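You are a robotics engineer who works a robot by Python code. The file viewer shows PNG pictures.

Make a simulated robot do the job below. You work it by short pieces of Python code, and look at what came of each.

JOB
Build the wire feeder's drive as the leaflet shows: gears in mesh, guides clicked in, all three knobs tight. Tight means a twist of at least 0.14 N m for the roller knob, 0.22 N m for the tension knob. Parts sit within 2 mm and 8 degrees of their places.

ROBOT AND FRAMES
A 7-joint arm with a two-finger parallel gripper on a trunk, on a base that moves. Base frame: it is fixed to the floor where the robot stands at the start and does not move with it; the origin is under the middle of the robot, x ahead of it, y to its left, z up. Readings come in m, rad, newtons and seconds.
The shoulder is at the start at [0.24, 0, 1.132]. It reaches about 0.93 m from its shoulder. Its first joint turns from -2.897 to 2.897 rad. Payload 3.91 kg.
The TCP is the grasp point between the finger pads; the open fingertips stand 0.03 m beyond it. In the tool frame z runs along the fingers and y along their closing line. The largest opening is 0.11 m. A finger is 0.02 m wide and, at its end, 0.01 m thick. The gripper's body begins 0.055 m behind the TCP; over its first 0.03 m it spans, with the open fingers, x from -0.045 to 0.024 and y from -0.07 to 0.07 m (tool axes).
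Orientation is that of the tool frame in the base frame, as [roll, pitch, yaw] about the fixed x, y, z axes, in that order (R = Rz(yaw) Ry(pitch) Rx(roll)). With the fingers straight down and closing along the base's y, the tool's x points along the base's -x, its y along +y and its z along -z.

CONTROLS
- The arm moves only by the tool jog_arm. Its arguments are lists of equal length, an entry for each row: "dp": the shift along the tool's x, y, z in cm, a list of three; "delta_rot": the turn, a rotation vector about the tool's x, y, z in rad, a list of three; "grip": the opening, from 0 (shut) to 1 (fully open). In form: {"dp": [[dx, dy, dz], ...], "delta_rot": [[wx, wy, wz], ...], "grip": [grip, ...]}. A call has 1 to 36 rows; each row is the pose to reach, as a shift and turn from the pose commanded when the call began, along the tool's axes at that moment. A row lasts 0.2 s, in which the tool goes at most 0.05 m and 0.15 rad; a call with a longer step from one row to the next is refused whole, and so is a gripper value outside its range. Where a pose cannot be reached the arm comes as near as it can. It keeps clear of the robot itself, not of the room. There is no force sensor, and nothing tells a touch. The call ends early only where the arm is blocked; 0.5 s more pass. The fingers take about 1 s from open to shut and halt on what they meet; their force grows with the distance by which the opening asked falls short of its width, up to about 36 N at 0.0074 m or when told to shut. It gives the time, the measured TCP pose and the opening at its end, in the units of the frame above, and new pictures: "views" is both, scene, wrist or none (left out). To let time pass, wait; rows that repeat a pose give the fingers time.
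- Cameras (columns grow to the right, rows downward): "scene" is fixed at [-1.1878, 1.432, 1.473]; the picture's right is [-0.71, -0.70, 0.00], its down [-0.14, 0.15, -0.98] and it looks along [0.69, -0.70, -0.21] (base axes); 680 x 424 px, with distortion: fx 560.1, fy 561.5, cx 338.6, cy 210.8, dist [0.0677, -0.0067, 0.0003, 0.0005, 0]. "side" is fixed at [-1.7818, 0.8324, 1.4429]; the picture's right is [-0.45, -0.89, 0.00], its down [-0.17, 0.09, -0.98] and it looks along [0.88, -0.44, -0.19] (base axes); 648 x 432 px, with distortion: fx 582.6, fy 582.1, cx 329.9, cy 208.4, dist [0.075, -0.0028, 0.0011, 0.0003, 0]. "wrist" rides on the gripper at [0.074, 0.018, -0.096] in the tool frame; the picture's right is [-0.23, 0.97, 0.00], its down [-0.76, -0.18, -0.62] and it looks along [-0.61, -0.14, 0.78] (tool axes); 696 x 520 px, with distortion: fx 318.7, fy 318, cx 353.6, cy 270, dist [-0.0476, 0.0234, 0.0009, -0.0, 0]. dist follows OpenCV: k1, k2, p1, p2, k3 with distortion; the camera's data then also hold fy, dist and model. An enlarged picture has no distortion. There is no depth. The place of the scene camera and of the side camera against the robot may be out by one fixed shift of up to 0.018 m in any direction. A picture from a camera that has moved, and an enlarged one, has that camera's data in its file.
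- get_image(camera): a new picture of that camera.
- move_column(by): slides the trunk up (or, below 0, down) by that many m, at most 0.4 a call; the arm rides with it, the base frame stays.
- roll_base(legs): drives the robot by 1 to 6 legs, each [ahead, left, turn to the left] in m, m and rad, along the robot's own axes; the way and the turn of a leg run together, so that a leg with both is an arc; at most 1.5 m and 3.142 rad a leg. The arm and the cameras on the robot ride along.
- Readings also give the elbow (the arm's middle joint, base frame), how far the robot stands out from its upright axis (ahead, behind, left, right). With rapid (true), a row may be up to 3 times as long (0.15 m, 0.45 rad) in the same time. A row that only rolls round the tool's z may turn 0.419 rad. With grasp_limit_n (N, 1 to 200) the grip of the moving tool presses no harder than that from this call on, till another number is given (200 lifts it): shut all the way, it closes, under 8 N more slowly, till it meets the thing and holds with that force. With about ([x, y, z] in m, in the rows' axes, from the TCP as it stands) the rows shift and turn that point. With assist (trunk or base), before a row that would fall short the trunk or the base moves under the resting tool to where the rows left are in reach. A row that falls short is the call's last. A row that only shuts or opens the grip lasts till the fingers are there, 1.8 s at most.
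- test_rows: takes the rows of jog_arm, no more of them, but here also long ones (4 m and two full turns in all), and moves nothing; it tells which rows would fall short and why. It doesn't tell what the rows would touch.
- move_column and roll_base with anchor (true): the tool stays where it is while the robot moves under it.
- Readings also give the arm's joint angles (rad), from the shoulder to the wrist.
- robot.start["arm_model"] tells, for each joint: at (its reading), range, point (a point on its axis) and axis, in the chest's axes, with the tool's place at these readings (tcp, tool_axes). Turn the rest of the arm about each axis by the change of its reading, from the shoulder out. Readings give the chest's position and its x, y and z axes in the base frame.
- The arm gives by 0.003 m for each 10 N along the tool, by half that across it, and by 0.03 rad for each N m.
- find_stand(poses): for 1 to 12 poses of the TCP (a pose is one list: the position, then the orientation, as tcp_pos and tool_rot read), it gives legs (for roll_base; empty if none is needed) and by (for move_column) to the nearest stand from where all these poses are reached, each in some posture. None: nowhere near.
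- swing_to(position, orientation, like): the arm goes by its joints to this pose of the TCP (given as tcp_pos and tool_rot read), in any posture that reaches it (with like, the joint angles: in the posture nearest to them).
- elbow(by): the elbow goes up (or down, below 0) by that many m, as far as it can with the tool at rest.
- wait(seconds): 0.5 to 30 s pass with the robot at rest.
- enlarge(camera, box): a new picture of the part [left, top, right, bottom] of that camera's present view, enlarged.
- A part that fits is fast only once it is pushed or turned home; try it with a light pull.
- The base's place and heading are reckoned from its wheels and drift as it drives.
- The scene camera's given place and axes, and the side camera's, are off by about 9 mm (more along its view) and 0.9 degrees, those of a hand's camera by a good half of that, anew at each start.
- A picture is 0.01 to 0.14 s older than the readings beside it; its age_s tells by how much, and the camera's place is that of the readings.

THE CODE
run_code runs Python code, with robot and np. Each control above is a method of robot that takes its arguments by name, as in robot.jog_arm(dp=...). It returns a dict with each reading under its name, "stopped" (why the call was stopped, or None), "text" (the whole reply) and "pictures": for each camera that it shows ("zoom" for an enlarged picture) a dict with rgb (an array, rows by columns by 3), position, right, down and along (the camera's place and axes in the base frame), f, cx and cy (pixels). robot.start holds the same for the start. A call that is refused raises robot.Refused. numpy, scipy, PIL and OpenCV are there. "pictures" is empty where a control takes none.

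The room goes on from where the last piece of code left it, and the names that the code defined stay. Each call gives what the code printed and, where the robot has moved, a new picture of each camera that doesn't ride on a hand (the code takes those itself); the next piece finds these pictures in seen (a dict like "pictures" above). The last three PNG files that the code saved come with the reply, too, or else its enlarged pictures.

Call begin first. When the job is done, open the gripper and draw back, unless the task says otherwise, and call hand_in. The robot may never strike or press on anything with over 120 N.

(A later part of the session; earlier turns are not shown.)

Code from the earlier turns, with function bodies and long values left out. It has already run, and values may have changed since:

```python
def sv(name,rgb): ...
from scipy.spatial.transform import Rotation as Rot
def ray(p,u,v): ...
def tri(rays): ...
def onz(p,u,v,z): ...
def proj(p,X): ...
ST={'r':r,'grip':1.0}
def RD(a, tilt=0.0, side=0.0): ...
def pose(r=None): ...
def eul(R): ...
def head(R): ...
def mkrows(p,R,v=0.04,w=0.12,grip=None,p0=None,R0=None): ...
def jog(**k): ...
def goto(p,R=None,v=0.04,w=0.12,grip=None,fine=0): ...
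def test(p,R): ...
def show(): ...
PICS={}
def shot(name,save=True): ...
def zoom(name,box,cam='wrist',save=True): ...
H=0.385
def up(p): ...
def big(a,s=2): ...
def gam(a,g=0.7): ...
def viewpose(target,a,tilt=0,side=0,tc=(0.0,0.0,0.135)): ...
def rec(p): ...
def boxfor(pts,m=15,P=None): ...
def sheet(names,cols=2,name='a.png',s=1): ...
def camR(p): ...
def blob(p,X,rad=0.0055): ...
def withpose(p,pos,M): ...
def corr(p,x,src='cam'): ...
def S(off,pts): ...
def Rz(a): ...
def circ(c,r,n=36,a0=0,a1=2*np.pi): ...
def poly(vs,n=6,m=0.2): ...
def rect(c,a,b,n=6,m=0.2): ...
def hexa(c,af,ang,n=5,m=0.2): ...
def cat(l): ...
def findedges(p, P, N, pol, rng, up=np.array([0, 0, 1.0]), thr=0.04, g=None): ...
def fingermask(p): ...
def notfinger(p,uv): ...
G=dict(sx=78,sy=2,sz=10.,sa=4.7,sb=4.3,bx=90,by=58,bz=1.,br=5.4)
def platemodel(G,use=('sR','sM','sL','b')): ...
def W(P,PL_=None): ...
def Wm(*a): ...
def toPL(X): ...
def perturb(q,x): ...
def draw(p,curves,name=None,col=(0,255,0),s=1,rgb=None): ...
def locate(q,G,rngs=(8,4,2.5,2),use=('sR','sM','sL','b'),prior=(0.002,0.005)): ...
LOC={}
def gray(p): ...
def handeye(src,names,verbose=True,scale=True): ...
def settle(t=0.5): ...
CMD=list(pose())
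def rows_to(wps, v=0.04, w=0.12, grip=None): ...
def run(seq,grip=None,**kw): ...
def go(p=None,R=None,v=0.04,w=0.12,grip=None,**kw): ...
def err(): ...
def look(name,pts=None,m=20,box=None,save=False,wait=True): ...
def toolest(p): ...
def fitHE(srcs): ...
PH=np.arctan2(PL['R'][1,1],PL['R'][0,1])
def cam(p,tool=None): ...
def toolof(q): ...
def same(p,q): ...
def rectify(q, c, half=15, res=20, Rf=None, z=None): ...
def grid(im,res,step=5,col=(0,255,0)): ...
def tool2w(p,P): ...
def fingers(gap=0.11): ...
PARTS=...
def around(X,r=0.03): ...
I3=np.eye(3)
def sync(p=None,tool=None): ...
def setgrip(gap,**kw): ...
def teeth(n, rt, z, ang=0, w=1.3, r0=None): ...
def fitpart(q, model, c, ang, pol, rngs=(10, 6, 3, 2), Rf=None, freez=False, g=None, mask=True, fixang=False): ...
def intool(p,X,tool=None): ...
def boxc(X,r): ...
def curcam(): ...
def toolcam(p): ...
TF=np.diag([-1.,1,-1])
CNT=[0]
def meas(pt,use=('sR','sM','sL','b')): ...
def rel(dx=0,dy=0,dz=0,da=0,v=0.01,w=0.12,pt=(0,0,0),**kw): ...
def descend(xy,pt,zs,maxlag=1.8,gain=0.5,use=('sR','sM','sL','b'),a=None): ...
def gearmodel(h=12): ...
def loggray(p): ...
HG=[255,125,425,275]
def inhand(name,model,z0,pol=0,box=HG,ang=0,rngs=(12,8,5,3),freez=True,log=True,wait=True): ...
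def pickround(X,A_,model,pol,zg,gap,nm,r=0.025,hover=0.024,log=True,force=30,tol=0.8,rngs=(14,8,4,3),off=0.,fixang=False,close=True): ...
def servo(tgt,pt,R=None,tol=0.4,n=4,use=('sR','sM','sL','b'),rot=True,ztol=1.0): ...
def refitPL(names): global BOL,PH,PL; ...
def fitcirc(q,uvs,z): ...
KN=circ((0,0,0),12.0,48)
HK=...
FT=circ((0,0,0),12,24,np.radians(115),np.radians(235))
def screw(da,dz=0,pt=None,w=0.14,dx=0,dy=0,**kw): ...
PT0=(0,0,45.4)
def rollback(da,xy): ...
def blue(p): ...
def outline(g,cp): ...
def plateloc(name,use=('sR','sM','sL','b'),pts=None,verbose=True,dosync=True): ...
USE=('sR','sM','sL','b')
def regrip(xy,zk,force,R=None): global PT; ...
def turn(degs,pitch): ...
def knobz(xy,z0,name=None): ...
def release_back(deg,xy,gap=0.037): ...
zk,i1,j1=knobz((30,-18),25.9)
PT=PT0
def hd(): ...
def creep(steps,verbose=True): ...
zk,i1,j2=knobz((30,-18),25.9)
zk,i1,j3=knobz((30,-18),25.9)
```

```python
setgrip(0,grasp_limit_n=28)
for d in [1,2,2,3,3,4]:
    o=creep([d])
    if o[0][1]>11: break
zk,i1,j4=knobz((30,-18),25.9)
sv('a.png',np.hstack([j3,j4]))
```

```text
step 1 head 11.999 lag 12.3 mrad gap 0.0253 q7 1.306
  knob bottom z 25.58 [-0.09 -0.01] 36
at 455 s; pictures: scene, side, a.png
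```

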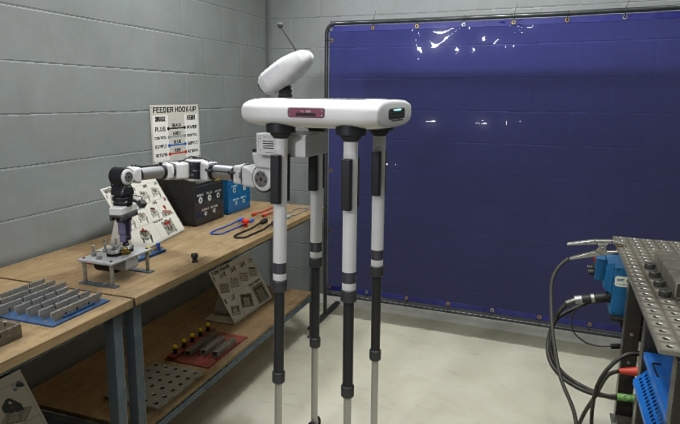

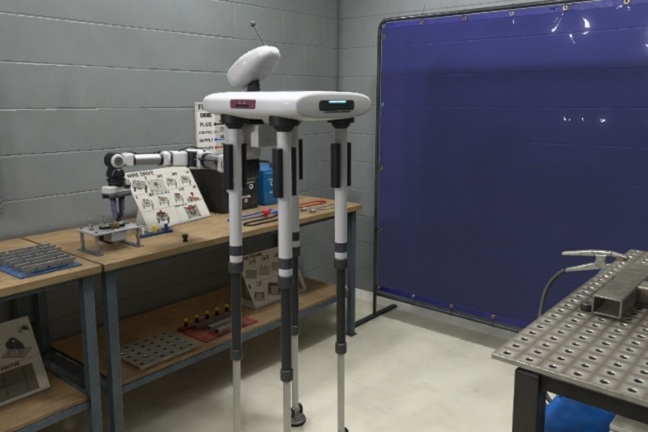

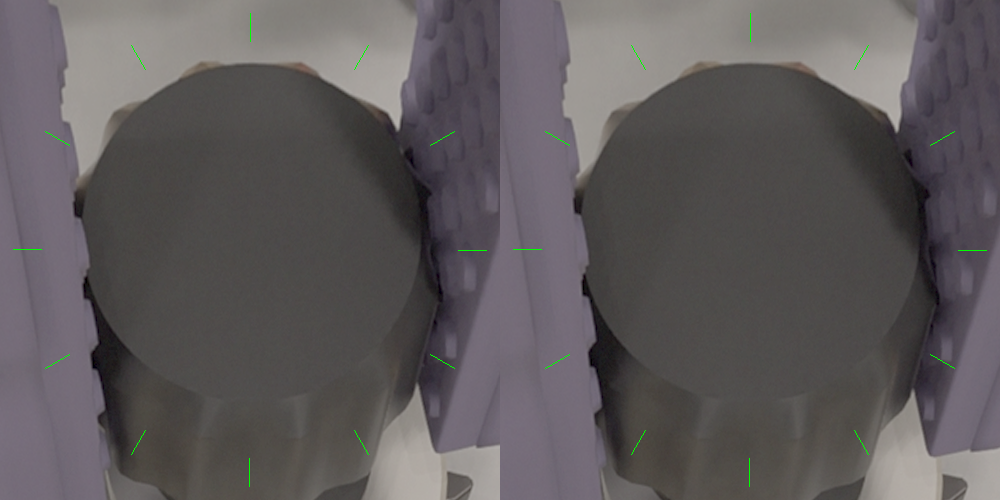

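```python
setgrip(0.04); a,lag=meas(PT0,USE); zk,i1,j5=knobz((30,-18),25.9)
rel(dz=45,v=0.02); go(CMD[0]+[0,0,0.02],RD(PH+1.5))
X=PARTS['knob1'].copy(); X[2]=0.8532
go([0.72,0.42,1.04],RD(PH+2.6)); 
print(test(X+[0,0,0.1],RD(np.radians(195))))
go(X+[0,0,0.10],RD(np.radians(195)))
p=look('n5',around(X-[0,0,0.01],0.025),5); sync(p); q=cam(p); show()
c,a,P,st=fitpart(q,KN,X,0,0,rngs=(30,16,8,4,3),g=loggray(q),fixang=True); print(c,st)
sheet([draw(q,[P],rgb=gam(q['rgb'])),grid(gam(rectify(q,c-[0,0,0.002],20,15,I3)),15)[75:525]])
```

```text
pt [ 30.25 -18.24  26.32] lag [-0.19 -0.03 -0.26] rot [-0.1  4.3 -5. ] n 90 rd [ 0.  -0.3  0.6] gap 0.0404
  knob bottom z 25.67 [ 0.04 -0.  ] 47
every row is in reach
t 465.1 tcp [0.7121 0.2975 0.9583] head -2.8846 z [-0.0008 -0.0008 -1.    ] gap 0.0404 q [0.901, 1.48, -1.564, 2.477, 1.52, -1.646, -1.435] elbow [0.8171, -0.0459, 1.1343] trunk [-0.685, -0.002]
[0.7153 0.3009 0.8532] (40, 0.44)
at 465 s; pictures: scene, side, a.png
```

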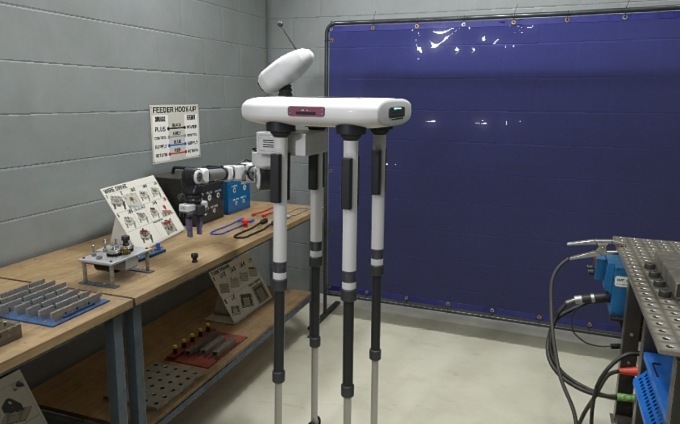

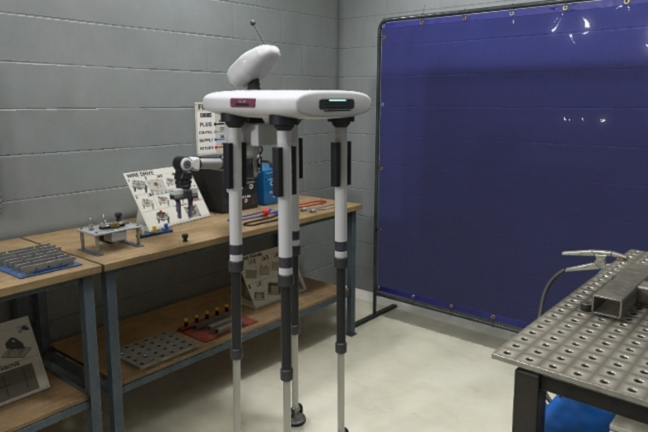

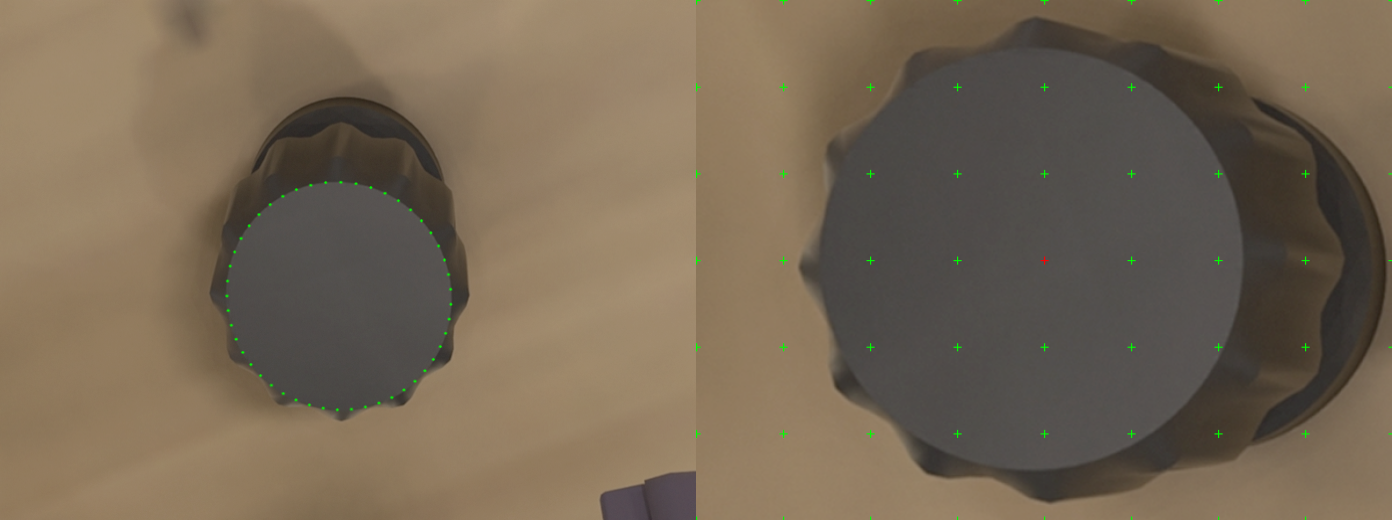

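```python
ok,ims,c,a=pickround(c,np.radians(181.7),KN,0,0.0114,0.044,'n6',r=0.02,hover=0.028,fixang=True,tol=0.7,force=25,rngs=(16,8,4,3))
if ok:
    go(CMD[0]+[0,0,0.02],v=0.008); go(CMD[0]+[0,0,0.14])
    p=look('n7',box=HK); q=toolcam(p); out=[]
    for zz in np.arange(9,14.1,0.5):
        c,a,P,st=fitpart(q,KN,[0,0,zz/1000],0,0,rngs=(16,8,4,3),Rf=TF,g=loggray(q),fixang=True)
        c2,a,P2,st2=fitpart(q,FT,[0,0,(zz+34)/1000],0,1,rngs=(16,8,4,3),Rf=TF,g=loggray(q),fixang=True); print('top',(c*1000).round(2),st,'foot',(c2*1000).round(2),st2)
    ims.append(gam(p['rgb']))
sheet(ims[-2:])
```

```text
n6 0 [0.7146 0.3004 0.8532] 181.7 (25, 0.52) [ 0.41  1.15 36.48]
n6 1 [0.7161 0.3003 0.8532] 181.7 (41, 0.22) [0.13 0.52 9.1 ]
n6 2 [0.7157 0.3009 0.8532] 181.7 (42, 0.47) [ 0.74 -0.26 10.66]
n6 3 [0.7152 0.301  0.8532] 181.7 (43, 0.61) [-0.16  0.38 10.9 ]
t 473.3 tcp [0.7156 0.3017 0.8644] head -3.1136 z [ 0.     -0.0006 -1.    ] gap 0.0253 q [0.911, 1.365, -1.836, 2.414, 1.237, -1.552, -1.244] elbow [0.8077, -0.0429, 1.0853] trunk [-0.685, -0.002]
top [0.87 0.38 9.  ] (32, 0.66) foot [ 0.67  0.2  43.  ] (24, 0.21)
top [0.63 0.26 9.5 ] (34, 0.54) foot [ 0.48  0.13 43.5 ] (24, 0.17)
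top [ 0.37  0.15 10.  ] (33, 0.19) foot [ 0.29  0.07 44.  ] (24, 0.11)
top [ 0.09  0.04 10.5 ] (35, 0.38) foot [ 0.1  0.  44.5] (24, 0.05)
top [-0.2  -0.11 11.  ] (37, 0.67) foot [-0.1  -0.06 45.  ] (24, 0.05)
top [-0.52 -0.29 11.5 ] (34, 0.75) foot [-0.28 -0.12 45.5 ] (24, 0.13)
top [-0.83 -0.43 12.  ] (31, 1.07) foot [-0.47 -0.18 46.  ] (24, 0.17)
top [-0.95 -0.49 12.5 ] (23, 0.8) foot [-0.67 -0.24 46.5 ] (24, 0.19)
top [-1.51 -0.78 13.  ] (23, 0.78) foot [-0.86 -0.3  47.  ] (24, 0.23)
top [-1.48 -0.77 13.5 ] (20, 0.43) foot [-1.05 -0.37 47.5 ] (24, 0.27)
top [-2.26 -1.04 14.  ] (19, 0.72) foot [-1.24 -0.42 48.  ] (24, 0.31)
at 476 s; pictures: scene, side, a.png
```

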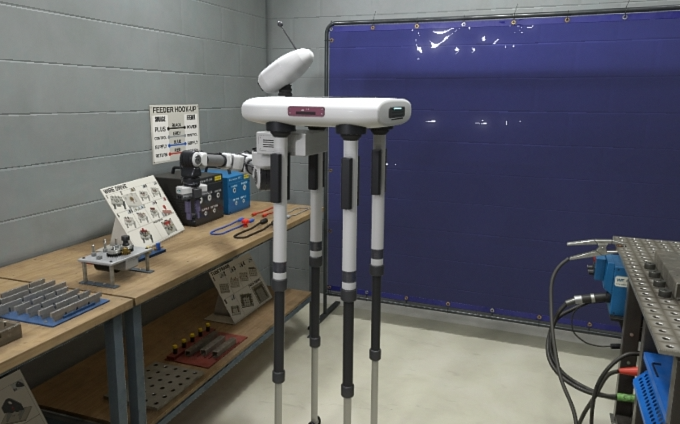

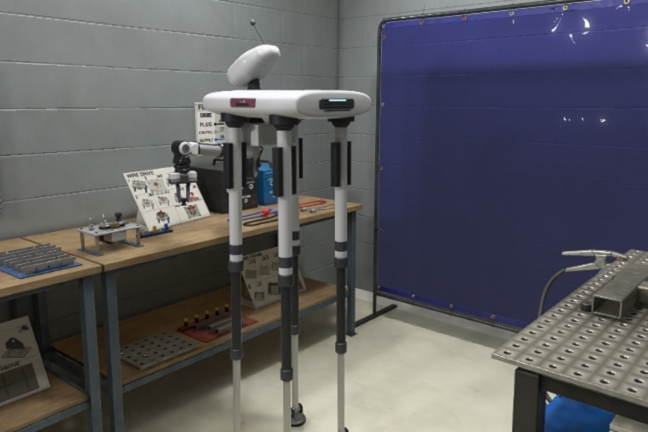

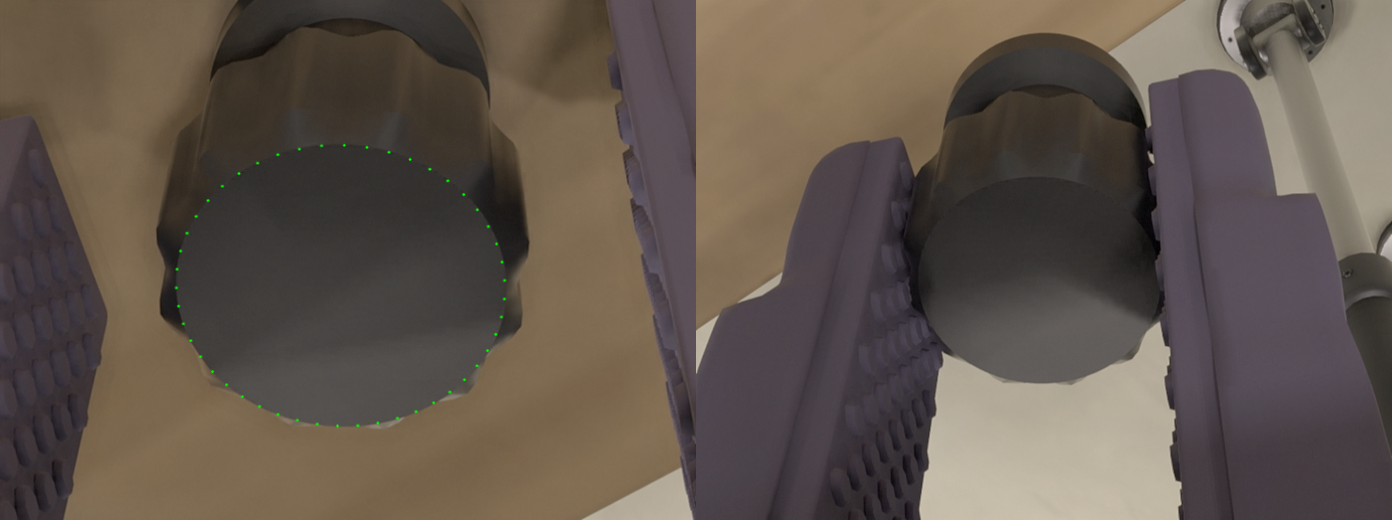

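```python
PT=(0.2,0.05,44.3)
RG=RD(PH+np.pi)
go([0.72,0.42,1.05],RG); go(Wm(-30,-18,135),RG); go(Wm(-30,-18,110),RG)
p,q=plateloc('i13')
go(Wm(-30,-18,50)-RG@np.array(PT)/1000,RG,v=0.01)
servo(np.array([-30,-18,40.5]),PT,RG,tol=0.5,n=4)
im=draw(LOC[ST['last']][0],[W(platemodel(G)[0])])
res_=descend((-30,-18),PT,[37.5,35,32.5,30.5,28.5,27.5],maxlag=1.6)
z=look('hb',box=HG,wait=False); show()
sheet([im,gam(z['rgb'])])
```

```text
i13 tcp in plate [-29.77 -17.83 113.07] rot mrad [   -3.7     2.4 -3138.6] n 123 med 0.15 | vs reading [-0.  -0.5  0.3] [ 0.2 -1.1  0.2] | vs cmd [0.2 0.2 3.1]
  pt [-29.84 -19.16  46.61] err [ 0.16 -1.16  6.11] rot [0.7 2.5 3.3] n 122
  pt [-31.54 -18.26  40.56] err [-1.54 -0.26  0.06] rot [0.9 3.2 3. ] n 119
  pt [-30.65 -17.92  40.45] err [-0.65  0.08 -0.05] rot [0.5 2.4 3.2] n 119
  pt [-29.34 -18.5   40.34] err [ 0.66 -0.5  -0.16] rot [0.9 3.  2.7] n 120
  pt [-29.7  -17.56  41.3 ] err [0.3  0.44 0.8 ] rot [1.5 3.1 2.8] n 119
  pt [-30.25 -18.93  36.75] lag [-0.4  -1.15 -0.75] rot [-0.9 -0.2  0.4] n 119 rd [ 0.5 -0.6 -0.4] gap 0.0253
  pt [-29.72 -17.71  34.56] lag [ 0.01 -0.39 -0.44] rot [-0.2 -0.4  0.5] n 117 rd [-0.   0.8  0.5] gap 0.0253
  pt [-29.77 -17.73  32.49] lag [ 0.09 -0.27 -0.01] rot [-0.5 -0.6  0.5] n 115 rd [0.3 0.5 0.3] gap 0.0253
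  pt [-29.78 -17.73  31.44] lag [ 0.2  -0.14  0.94] rot [-0.5 -0.3  0.3] n 115 rd [ 0.2 -0.3 -0.6] gap 0.0253
  pt [-29.92 -18.1   29.47] lag [ 0.17 -0.37  0.97] rot [ 1.1 -0.5 -0.6] n 115 rd [ 0.9  0.3 -0.1] gap 0.0253
  pt [-29.92 -18.1   29.46] lag [ 0.21 -0.42  1.96] rot [ 1.2 -0.2 -0.6] n 115 rd [ 0.9  0.3 -0.1] gap 0.0253
  contact
t 493.4 tcp [0.7091 0.6206 0.9822] head -2.7146 z [ 0.0012  0.0023 -1.    ] gap 0.0253 q [-0.012, 1.555, -1.51, 1.536, 1.55, -1.63, -1.628] elbow [0.8062, 0.2685, 1.1678] trunk [-0.685, -0.003]
at 493 s; pictures: scene, side, a.png
```

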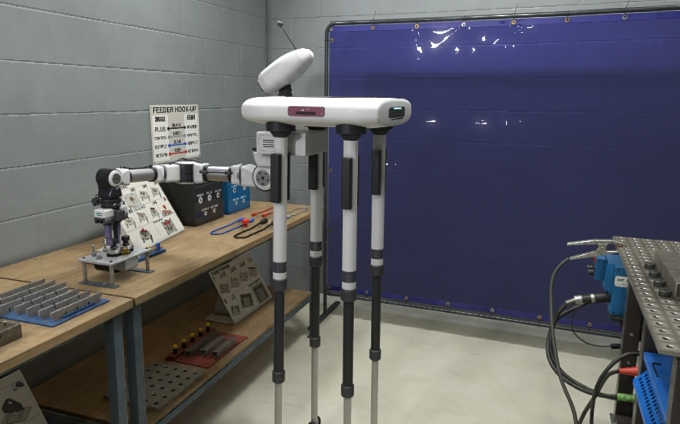

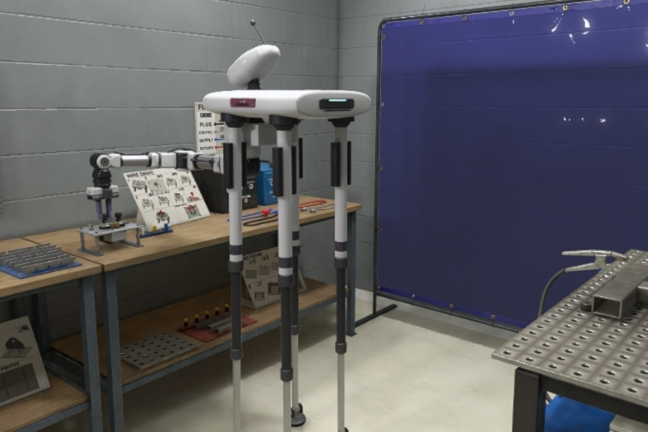

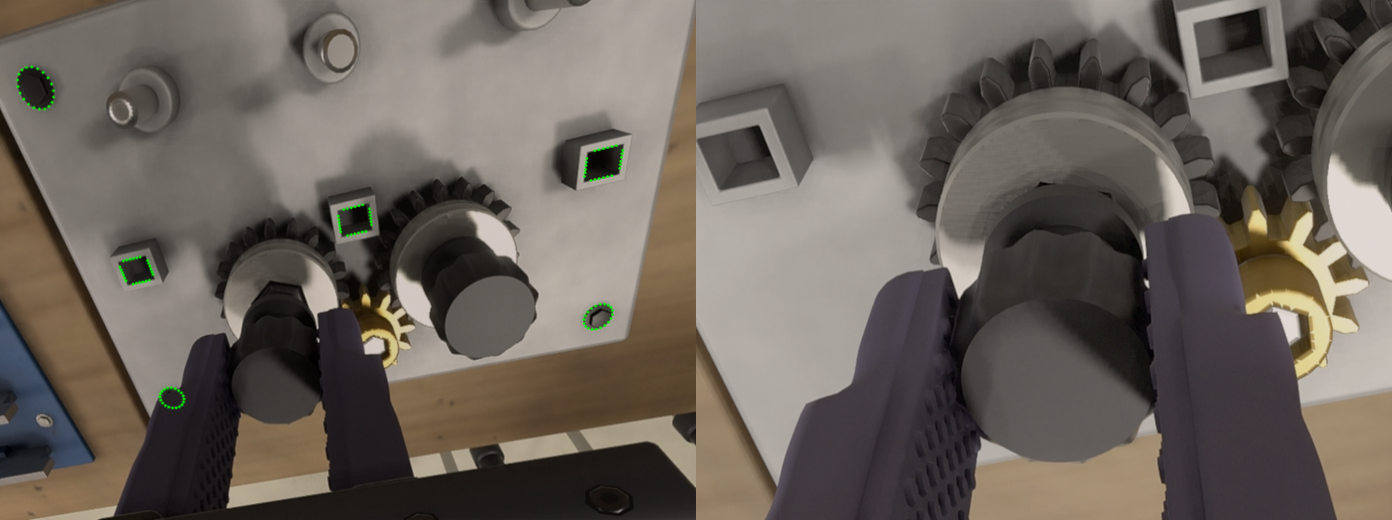

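```python
XY=(-30,-18)
o=turn([90,90,60],1.25); zk,i1,j1=knobz(XY,28.7)
rel(dz=3.8); a,lag=meas(PT); rel(dz=-1.9)
js=[j1]
if a[2]<29.4:
    for k in range(2):
        release_back(300,XY,0.036)
        regrip(XY,zk,18)
        o=turn([60,90,90,60],1.25); zk,i1,j1=knobz(XY,zk-1); js.append(j1)
        if o[-1][1]>14: break
sv('a.png',np.hstack(js)); show()
```

```text
pt [-30.12 -17.98  29.06] lag [ 0.01 -0.3   1.88] rot [-2.3 -0.9 -5.8] n 59 rd [ 0.1 -0.3  0.1] gap 0.0253
  pt [-29.92 -17.88  28.74] lag [ 0.21 -0.2   1.86] rot [ 0.2  0.6 -4.4] n 117 rd [ 0.4 -0.6 -0.2] gap 0.0253
  pt [-29.79 -18.    28.5 ] lag [ 0.34 -0.32  1.83] rot [0.6 2.6 1.3] n 65 rd [ 0.8 -0.4 -0. ] gap 0.0253
  knob bottom z 28.82 [0.01 0.01] 41
  pt [-29.81 -17.98  28.4 ] lag [ 0.32 -0.3  -2.07] rot [-1.   1.5  2.2] n 65 rd [ 0.8 -0.4  0.1] gap 0.0253
  pt [-29.41 -17.78  27.48] err [ 0.59  0.22 -1.34] rot [ 0.3 -0.5 -1.8] n 94
  pt [-29.46 -17.78  28.51] err [ 0.54  0.22 -0.3 ] rot [ 0.6 -0.5 -3.2] n 92
  pt [-29.64 -18.1   29.51] lag [-0.17 -0.32  1.  ] rot [-1.1  0.1  0.9] n 107 rd [-0.4  0.5  0.3] gap 0.0259
  PT [ 0.37 -0.09 46.1 ]
  pt [-30.05 -17.98  28.5 ] lag [-0.05  0.02 -0.11] rot [-0.4 -0.6  0.5] n 115 rd [ 0.4 -0.1  0.7] gap 0.0259
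  pt [-29.92 -17.89  28.22] lag [ 0.08  0.11 -0.08] rot [-1.6 -1.8 -1.9] n 61 rd [ 0.5 -0.7  0. ] gap 0.0259
  pt [-29.85 -18.09  27.92] lag [ 0.15 -0.09 -0.06] rot [-1.   0.3 -1.8] n 118 rd [0.5 0.2 0.3] gap 0.0259
  pt [-29.99 -18.18  27.67] lag [ 0.01 -0.18 -0.1 ] rot [ 0.2  1.3 -2.3] n 66 rd [ 0.2 -0.1  0.2] gap 0.0259
  knob bottom z 27.64 [-0.    0.01] 37
  pt [-29.95 -17.69  27.74] err [0.05 0.31 0.09] rot [-1.8 -0.8  2. ] n 94
  pt [-30.08 -17.92  27.7 ] lag [-0.13 -0.24 -0.03] rot [-1.3 -0.3  0. ] n 108 rd [-0.3 -0.1  0.7] gap 0.0256
  PT [-0.11 -0.03 45.46]
  pt [-30.03 -18.    27.3 ] lag [-0.03  0.   -0.14] rot [-0.2 -1.2  1.3] n 114 rd [ 1. -0.  1.] gap 0.0256
  pt [-30.01 -17.84  26.99] lag [-0.01  0.16 -0.13] rot [-2.9  1.1 -3. ] n 61 rd [ 0.9 -0.2  0.1] gap 0.0256
  pt [-29.84 -18.01  26.82] lag [ 0.16 -0.01  0.01] rot [-1.5  2.2 -2.8] n 117 rd [-0.  -0.   0.7] gap 0.0256
  pt [-29.94 -18.16  26.52] lag [ 0.06 -0.16 -0.08] rot [ 2.6  1.5 -0.8] n 66 rd [ 1.2 -0.   0.5] gap 0.0256
  knob bottom z 26.69 [ 0.   -0.04] 37
t 542.8 tcp [0.7093 0.6189 0.9812] head -0.6226 z [ 0.0044 -0.0024 -1.    ] gap 0.0256 q [-0.016, 1.541, -1.499, 1.532, 1.536, -1.644, 2.56] elbow [0.8047, 0.2759, 1.1612] trunk [-0.685, -0.003]
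at 543 s; pictures: scene, side, a.png
```

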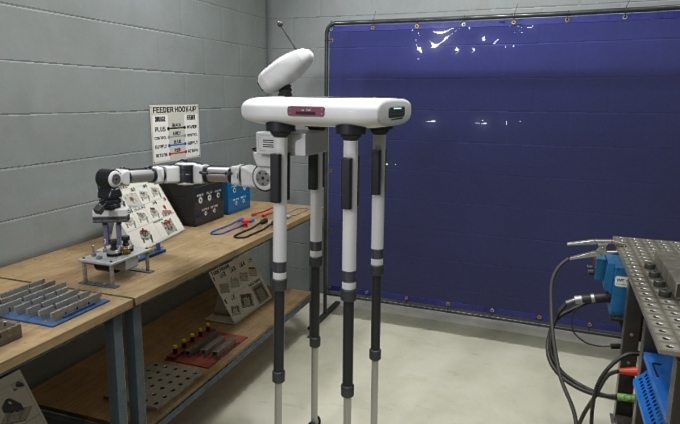

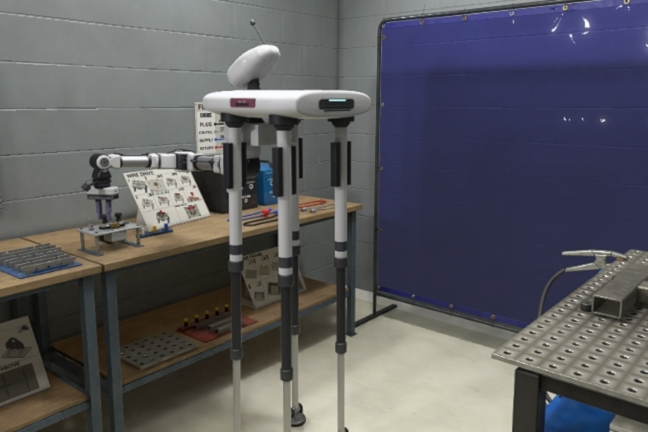

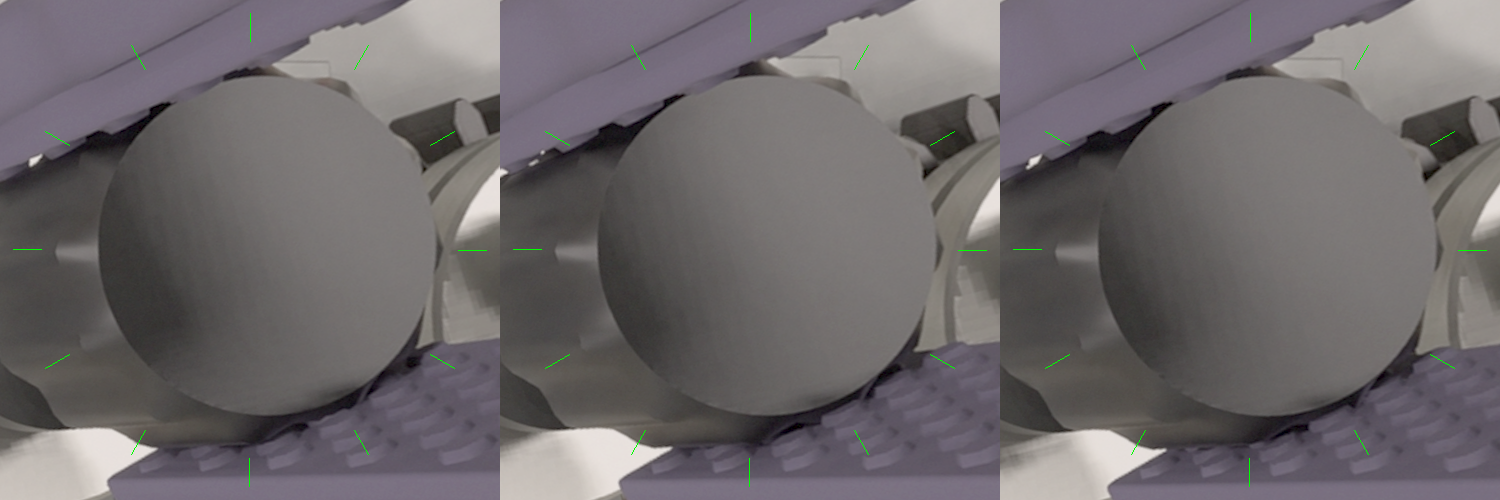

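```python
release_back(300,XY,0.036)
regrip(XY,zk,20)
o=turn([60,90],1.25)
for i in range(14):
    r=screw(0,-0.035) if False else None
    o=creep([10])
    if o[0][1]>8: break
zk,i1,j1=knobz(XY,25.9); sv('a.png',j1)
```

```text
pt [-29.69 -19.09  26.32] err [ 0.31 -1.09 -0.37] rot [-6.2  0.4 -1.5] n 96
  pt [-30.07 -18.01  27.46] err [-0.07 -0.01  0.77] rot [ 3.6  4.5 -2.5] n 92
  pt [-30.06 -17.92  27.44] lag [ 0.01  0.09 -0.01] rot [-0.8 -0.3  0.1] n 107 rd [-0.4  0.4  1.2] gap 0.0255
  PT [-0.1  -0.04 46.15]
  pt [-30.01 -18.05  26.34] lag [-0.01 -0.05 -0.14] rot [-1.8 -0.8  3.8] n 115 rd [-0.  -0.1  1.1] gap 0.0255
  pt [-29.86 -17.93  25.96] lag [ 0.14  0.07 -0.21] rot [-3.7 -7.1  3.1] n 62 rd [-0.4  0.1 -0.2] gap 0.0255
  step 10 head 80.271 lag 4.6 mrad gap 0.0255 q7 0.106
  step 10 head 70.105 lag 1.7 mrad gap 0.0255 q7 0.283
  step 10 head 60.322 lag 5.5 mrad gap 0.0255 q7 0.454
  step 10 head 49.859 lag -2.6 mrad gap 0.0255 q7 0.635
  step 10 head 40.038 lag 0.6 mrad gap 0.0255 q7 0.805
  step 10 head 29.976 lag -0.5 mrad gap 0.0255 q7 0.979
  step 10 head 20.267 lag 4.6 mrad gap 0.0255 q7 1.147
  step 10 head 10.388 lag 6.7 mrad gap 0.0255 q7 1.319
  step 10 head 0.509 lag 8.8 mrad gap 0.0255 q7 1.491
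  knob bottom z 25.80 [-0.01  0.01] 35
at 569 s; pictures: scene, side, a.png
```

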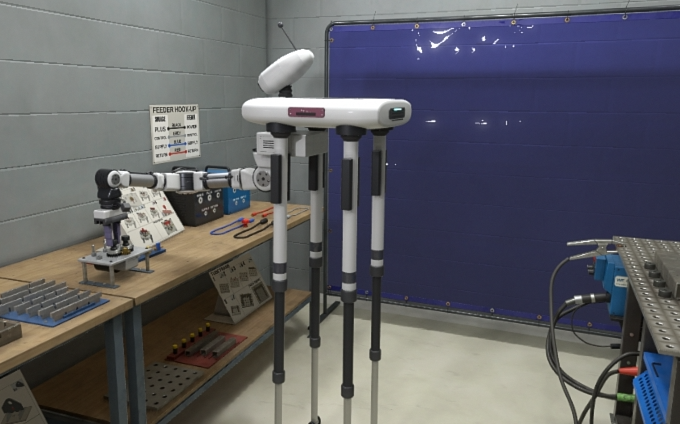

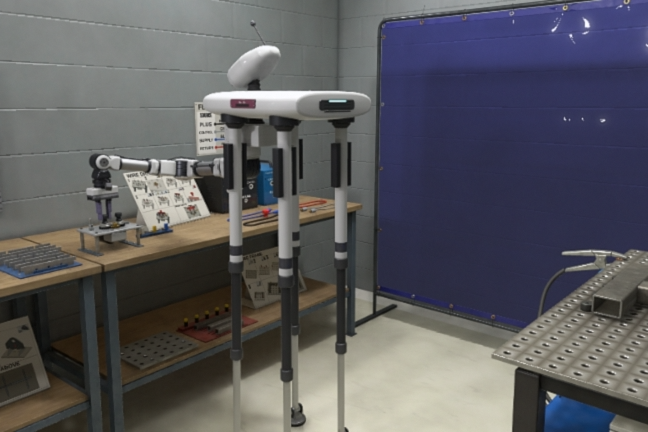

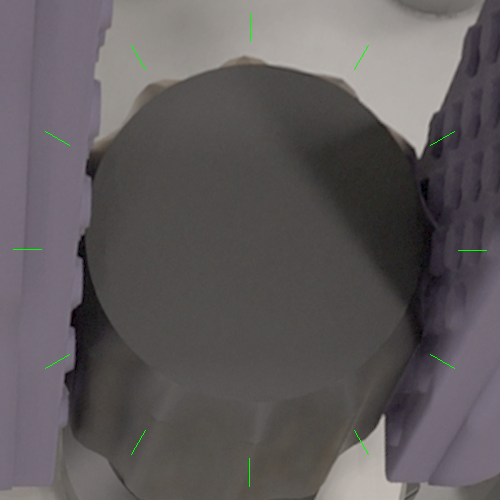

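```python
js=[]
for i in range(4):
    o=creep([3,3])
    zk,i1,j1=knobz(XY,25.8); js.append(j1)
    if min(x[1] for x in o)>15: break
sv('a.png',np.vstack([np.hstack((js+[js[-1]*0]*3)[:2]),np.hstack((js+[js[-1]*0]*3)[2:4])]))
```

```text
step 3 head -2.415 lag 10.1 mrad gap 0.0256 q7 1.543
  step 3 head -5.500 lag 8.6 mrad gap 0.0261 q7 1.599
  knob bottom z 25.67 [-0. -0.] 35
  step 3 head -8.420 lag 10.0 mrad gap 0.0259 q7 1.648
  step 3 head -11.258 lag 12.8 mrad gap 0.0259 q7 1.698
  knob bottom z 26.14 [0.05 0.01] 37
  step 3 head -14.159 lag 14.6 mrad gap 0.0260 q7 1.749
  step 3 head -17.402 lag 10.3 mrad gap 0.0260 q7 1.805
  knob bottom z 26.12 [ 0.03 -0.  ] 36
  step 3 head -20.501 lag 8.6 mrad gap 0.0259 q7 1.859
  step 3 head -23.693 lag 5.3 mrad gap 0.0260 q7 1.913
  knob bottom z 26.20 [0.01 0.07] 36
at 577 s; pictures: scene, side, a.png
```

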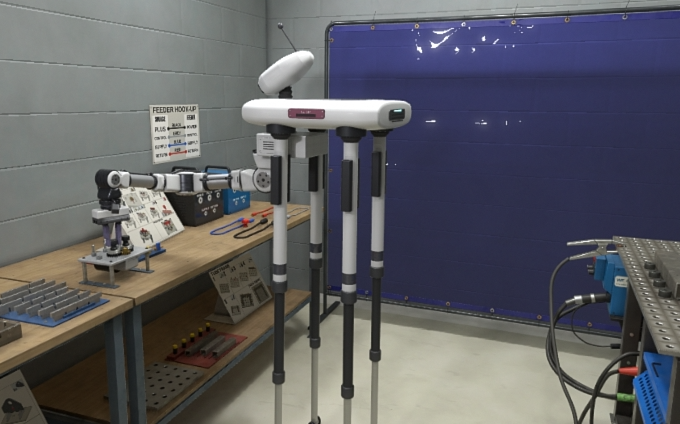

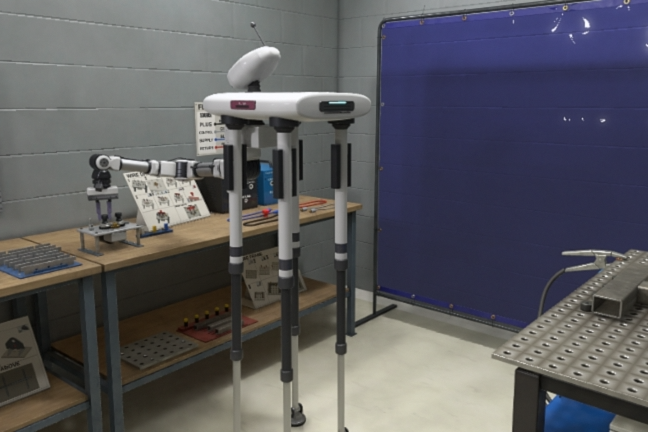

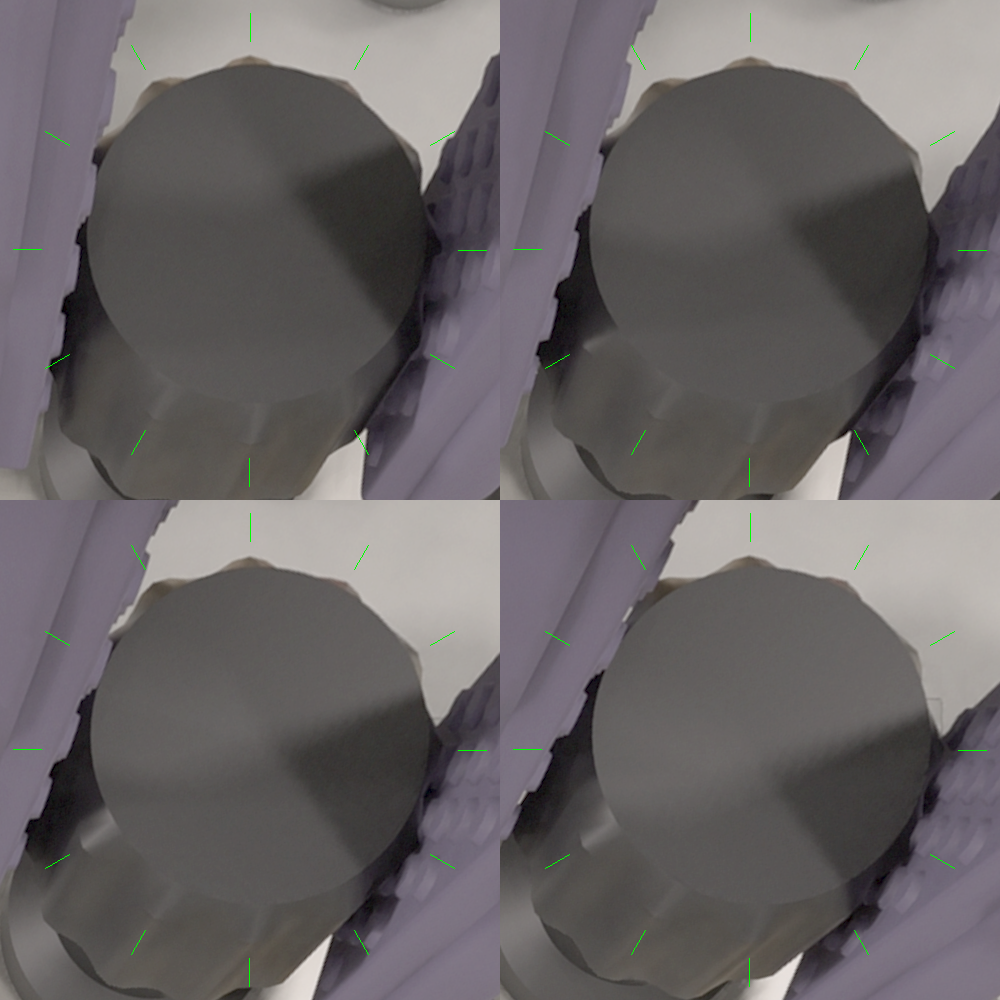

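```python
o=creep([6]); setgrip(0,grasp_limit_n=28)
for d in [1,1,1,1,1,1]:
    o=creep([d])
    if o[0][1]>17: break
zk,i1,j1=knobz(XY,25.8)
setgrip(0.04); a,lag=meas(PT0,USE); o=creep([1,1]); zk,i1,j2=knobz(XY,25.8)
sv('a.png',np.hstack([j1,j2]))
rel(dz=45,v=0.02); go(CMD[0]+[0,0,0.02],RD(PH),grip=0.6)
X=PARTS['yellow'].copy()
go([0.84,0.42,1.04]); go(*viewpose(X,H,0,0,(0,0,0.15)))
p=look('u1',[PARTS['blue']+[0,-0.03,0],PARTS['white']+[0,0.03,0],PARTS['blue']+[0,-0.03,-0.04],PARTS['white']+[0,0.03,-0.04]],25); sync(p); show()
sv('b.png',big(gam(p['rgb']),1.6))
```

```text
step 6 head -29.426 lag 9.9 mrad gap 0.0256 q7 2.012
  step 1 head -30.204 lag 13.8 mrad gap 0.0254 q7 2.026
  step 1 head -31.030 lag 16.8 mrad gap 0.0255 q7 2.042
  step 1 head -31.775 lag 21.3 mrad gap 0.0255 q7 2.054
  knob bottom z 25.84 [-0.01  0.13] 38
  pt [-30.54 -17.56  26.66] lag [-0.46  0.5  -0.26] rot [-2.7 -0.3  3.8] n 84 rd [-0.3 -0.1  0.9] gap 0.0402
  step 1 head -33.779 lag 3.7 mrad gap 0.0402 q7 2.087
  step 1 head -34.781 lag 3.7 mrad gap 0.0402 q7 2.105
  knob bottom z 26.03 [-0.    0.05] 50
t 591.9 tcp [0.9068 0.3976 1.0167] head 0.3876 z [-0.0018 -0.0035 -1.    ] gap 0.0664 q [0.63, 1.559, -1.428, 1.733, 1.583, -1.717, 1.11] elbow [0.8447, 0.0458, 1.1696] trunk [-0.685, -0.003]
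at 592 s; pictures: scene, side, a.png, b.png
```

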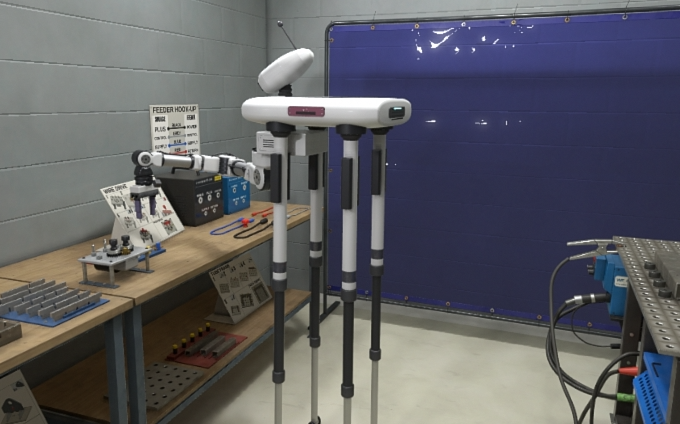

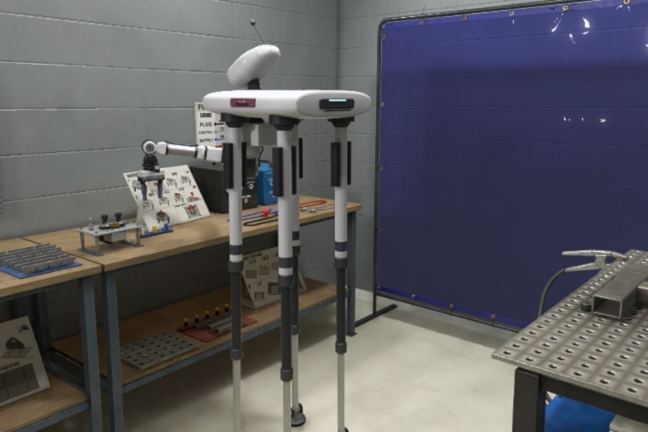

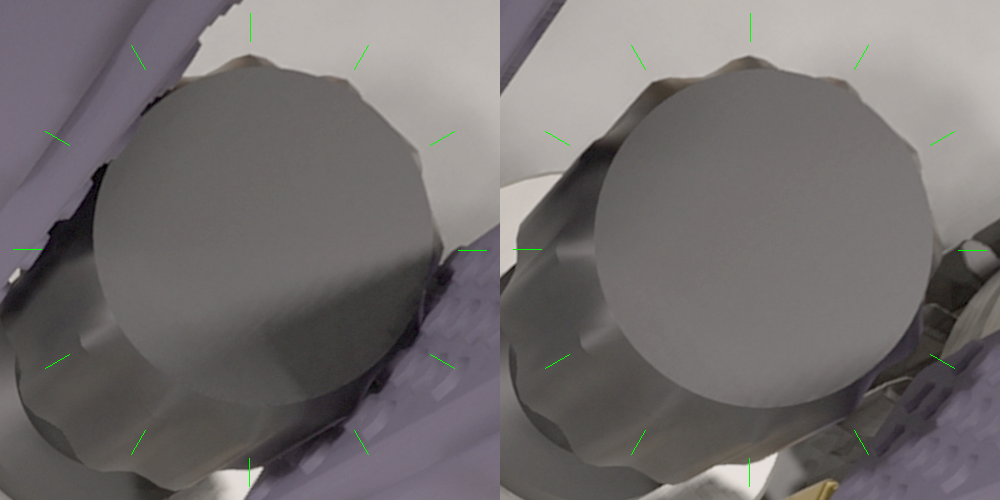

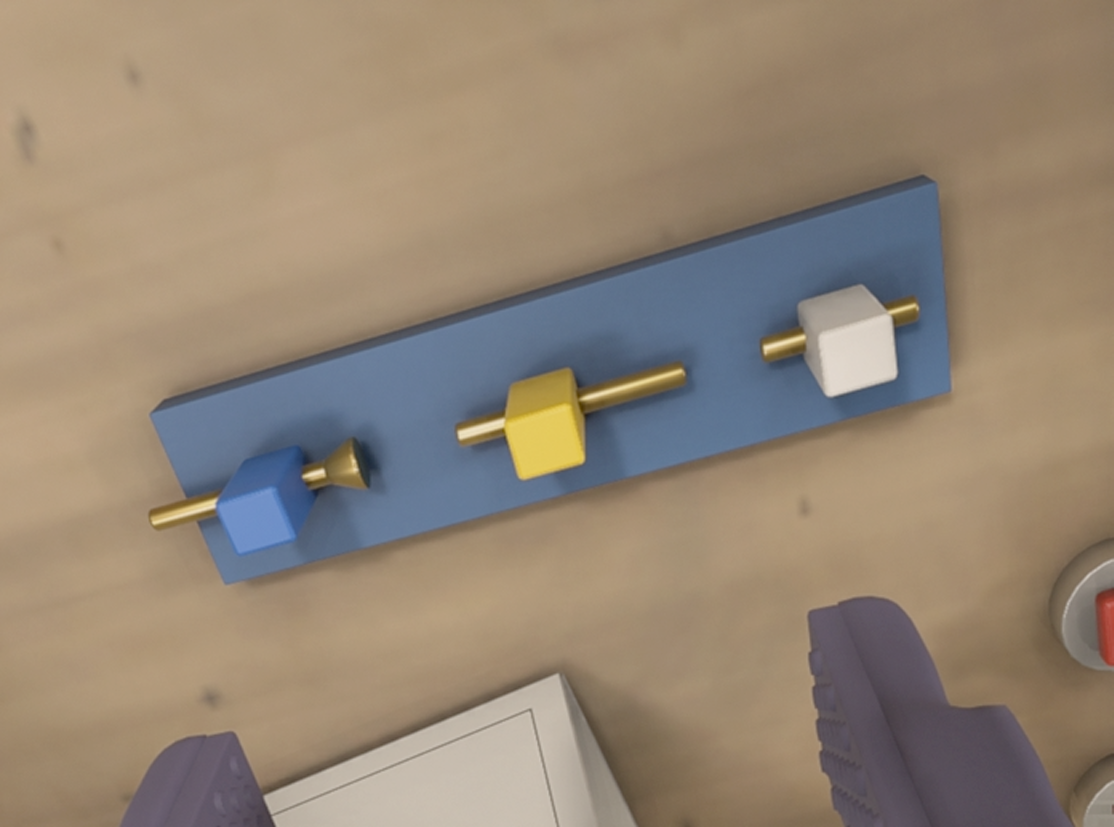

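```python
GB=[PARTS['blue']+[0,-0.03,0],PARTS['white']+[0,0.03,0],PARTS['blue']+[0,-0.03,-0.04],PARTS['white']+[0,0.03,-0.04]]
p_,R_=viewpose(X-[0,0,0.015],H,0.65,0,(0,0,0.13)); print(test(p_,R_)); go(p_,R_)
p=look('u2',GB,20); show()
look('u2y',around(X-[0,0,0.015],0.035),3,wait=False)
p_,R_=viewpose(X,H+np.pi/2,0,0,(0,0,0.14)); go(p_,R_)
p=look('u3',GB,20); sync(p); show()
sheet([gam(PICS[k]['rgb']) for k in ('u1','u2','u3','u2y')])
```

```text
every row is in reach
t 594.7 tcp [0.8341 0.3688 0.9486] head 0.3846 z [ 0.5619  0.2268 -0.7955] gap 0.0664 q [0.826, 1.497, -1.73, 2.398, 0.752, -1.541, 1.618] elbow [0.8309, -0.0225, 1.1337] trunk [-0.685, -0.003]
t 598.5 tcp [0.9064 0.3982 1.001 ] head 1.9606 z [ 0.0048 -0.0023 -1.    ] gap 0.0664 q [0.644, 1.724, -1.609, 1.745, 1.714, -1.508, -0.471] elbow [0.8406, 0.0419, 1.2264] trunk [-0.685, -0.003]
at 599 s; pictures: scene, side, a.png
```

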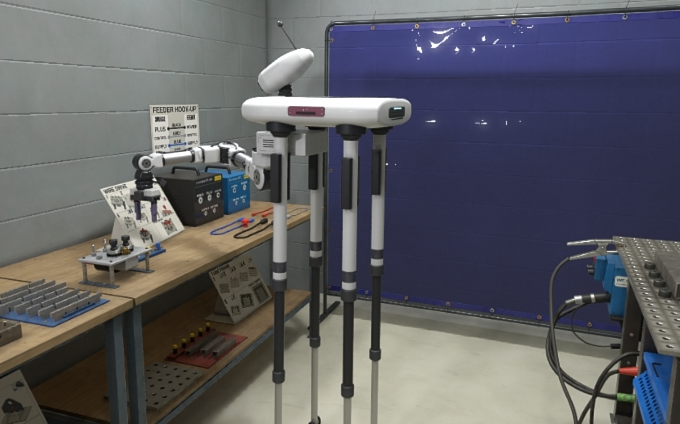

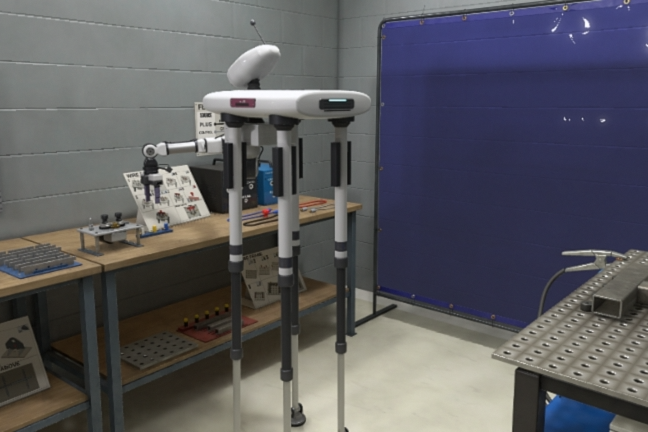

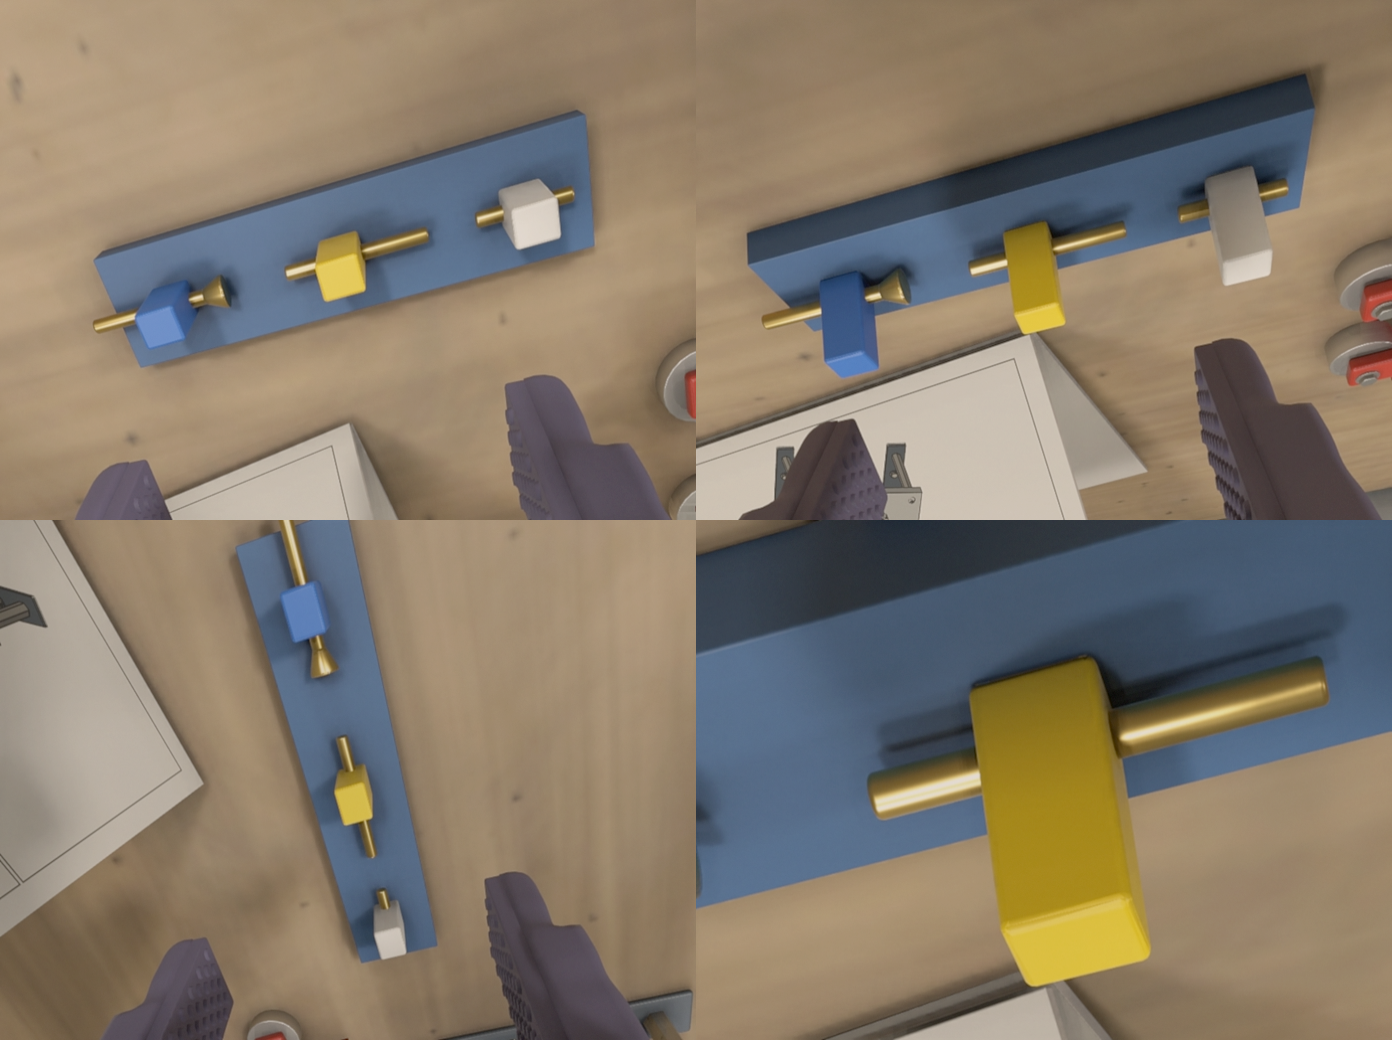

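```python
U=[cam(PICS[k]) for k in ('u1','u2','u3')]
def T3(a,b,c=None):
    r=[ray(U[0],*a),ray(U[1],b[0]-696,b[1])]+([ray(U[2],c[0],c[1]-520)] if c else []); X,e=tri(r); return X,np.round(np.array(e)*1000,1)
GU={}
for k,v in dict(blue=((159,326),(853,364),(304,612)),yellow=((342,280),(1040,319),(354,806)),white=((535,227),(1246,267),(390,941)),
  ytubeR=((286,273),(970,268),(342,737)),ytubeL=((428,236),(1125,231),(371,856)),h1=((95,260),(748,263)),h2=((585,114),(1314,107)),h3=((594,244),(1299,207),(361,962))).items():
    GU[k],e=T3(*v); print(k,GU[k],e)
d=GU['white']-GU['blue']; GH=np.arctan2(d[1],d[0]); print(np.degrees(GH),np.degrees(PH)+90)
Rg=Rz(GH-np.pi)
sv('a.png',np.vstack([np.hstack([grid(gam(rectify(q,GU[k],14,15,Rg)),15) for k in('white','yellow','blue')]) for q in (U[0],U[2])]))
```

```text
blue [0.9334 0.3408 0.8618] [0.2 0.4 0.3]
yellow [0.9084 0.3977 0.8621] [0.4 0.5 0.4]
white [0.8834 0.4536 0.8612] [0.4 0.1 0.4]
ytubeR [0.9163 0.3793 0.8385] [0.2 0.2 0.3]
ytubeL [0.8966 0.4247 0.839 ] [0.1 0.2 0.2]
h1 [0.9252 0.3122 0.8313] [0.2 0.2]
h2 [0.8552 0.4662 0.832 ] [0.1 0.1]
h3 [0.8915 0.4827 0.8321] [0.4 0.1 0.4]
113.90640100638652 114.25107825409498
at 599 s; pictures: a.png
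```

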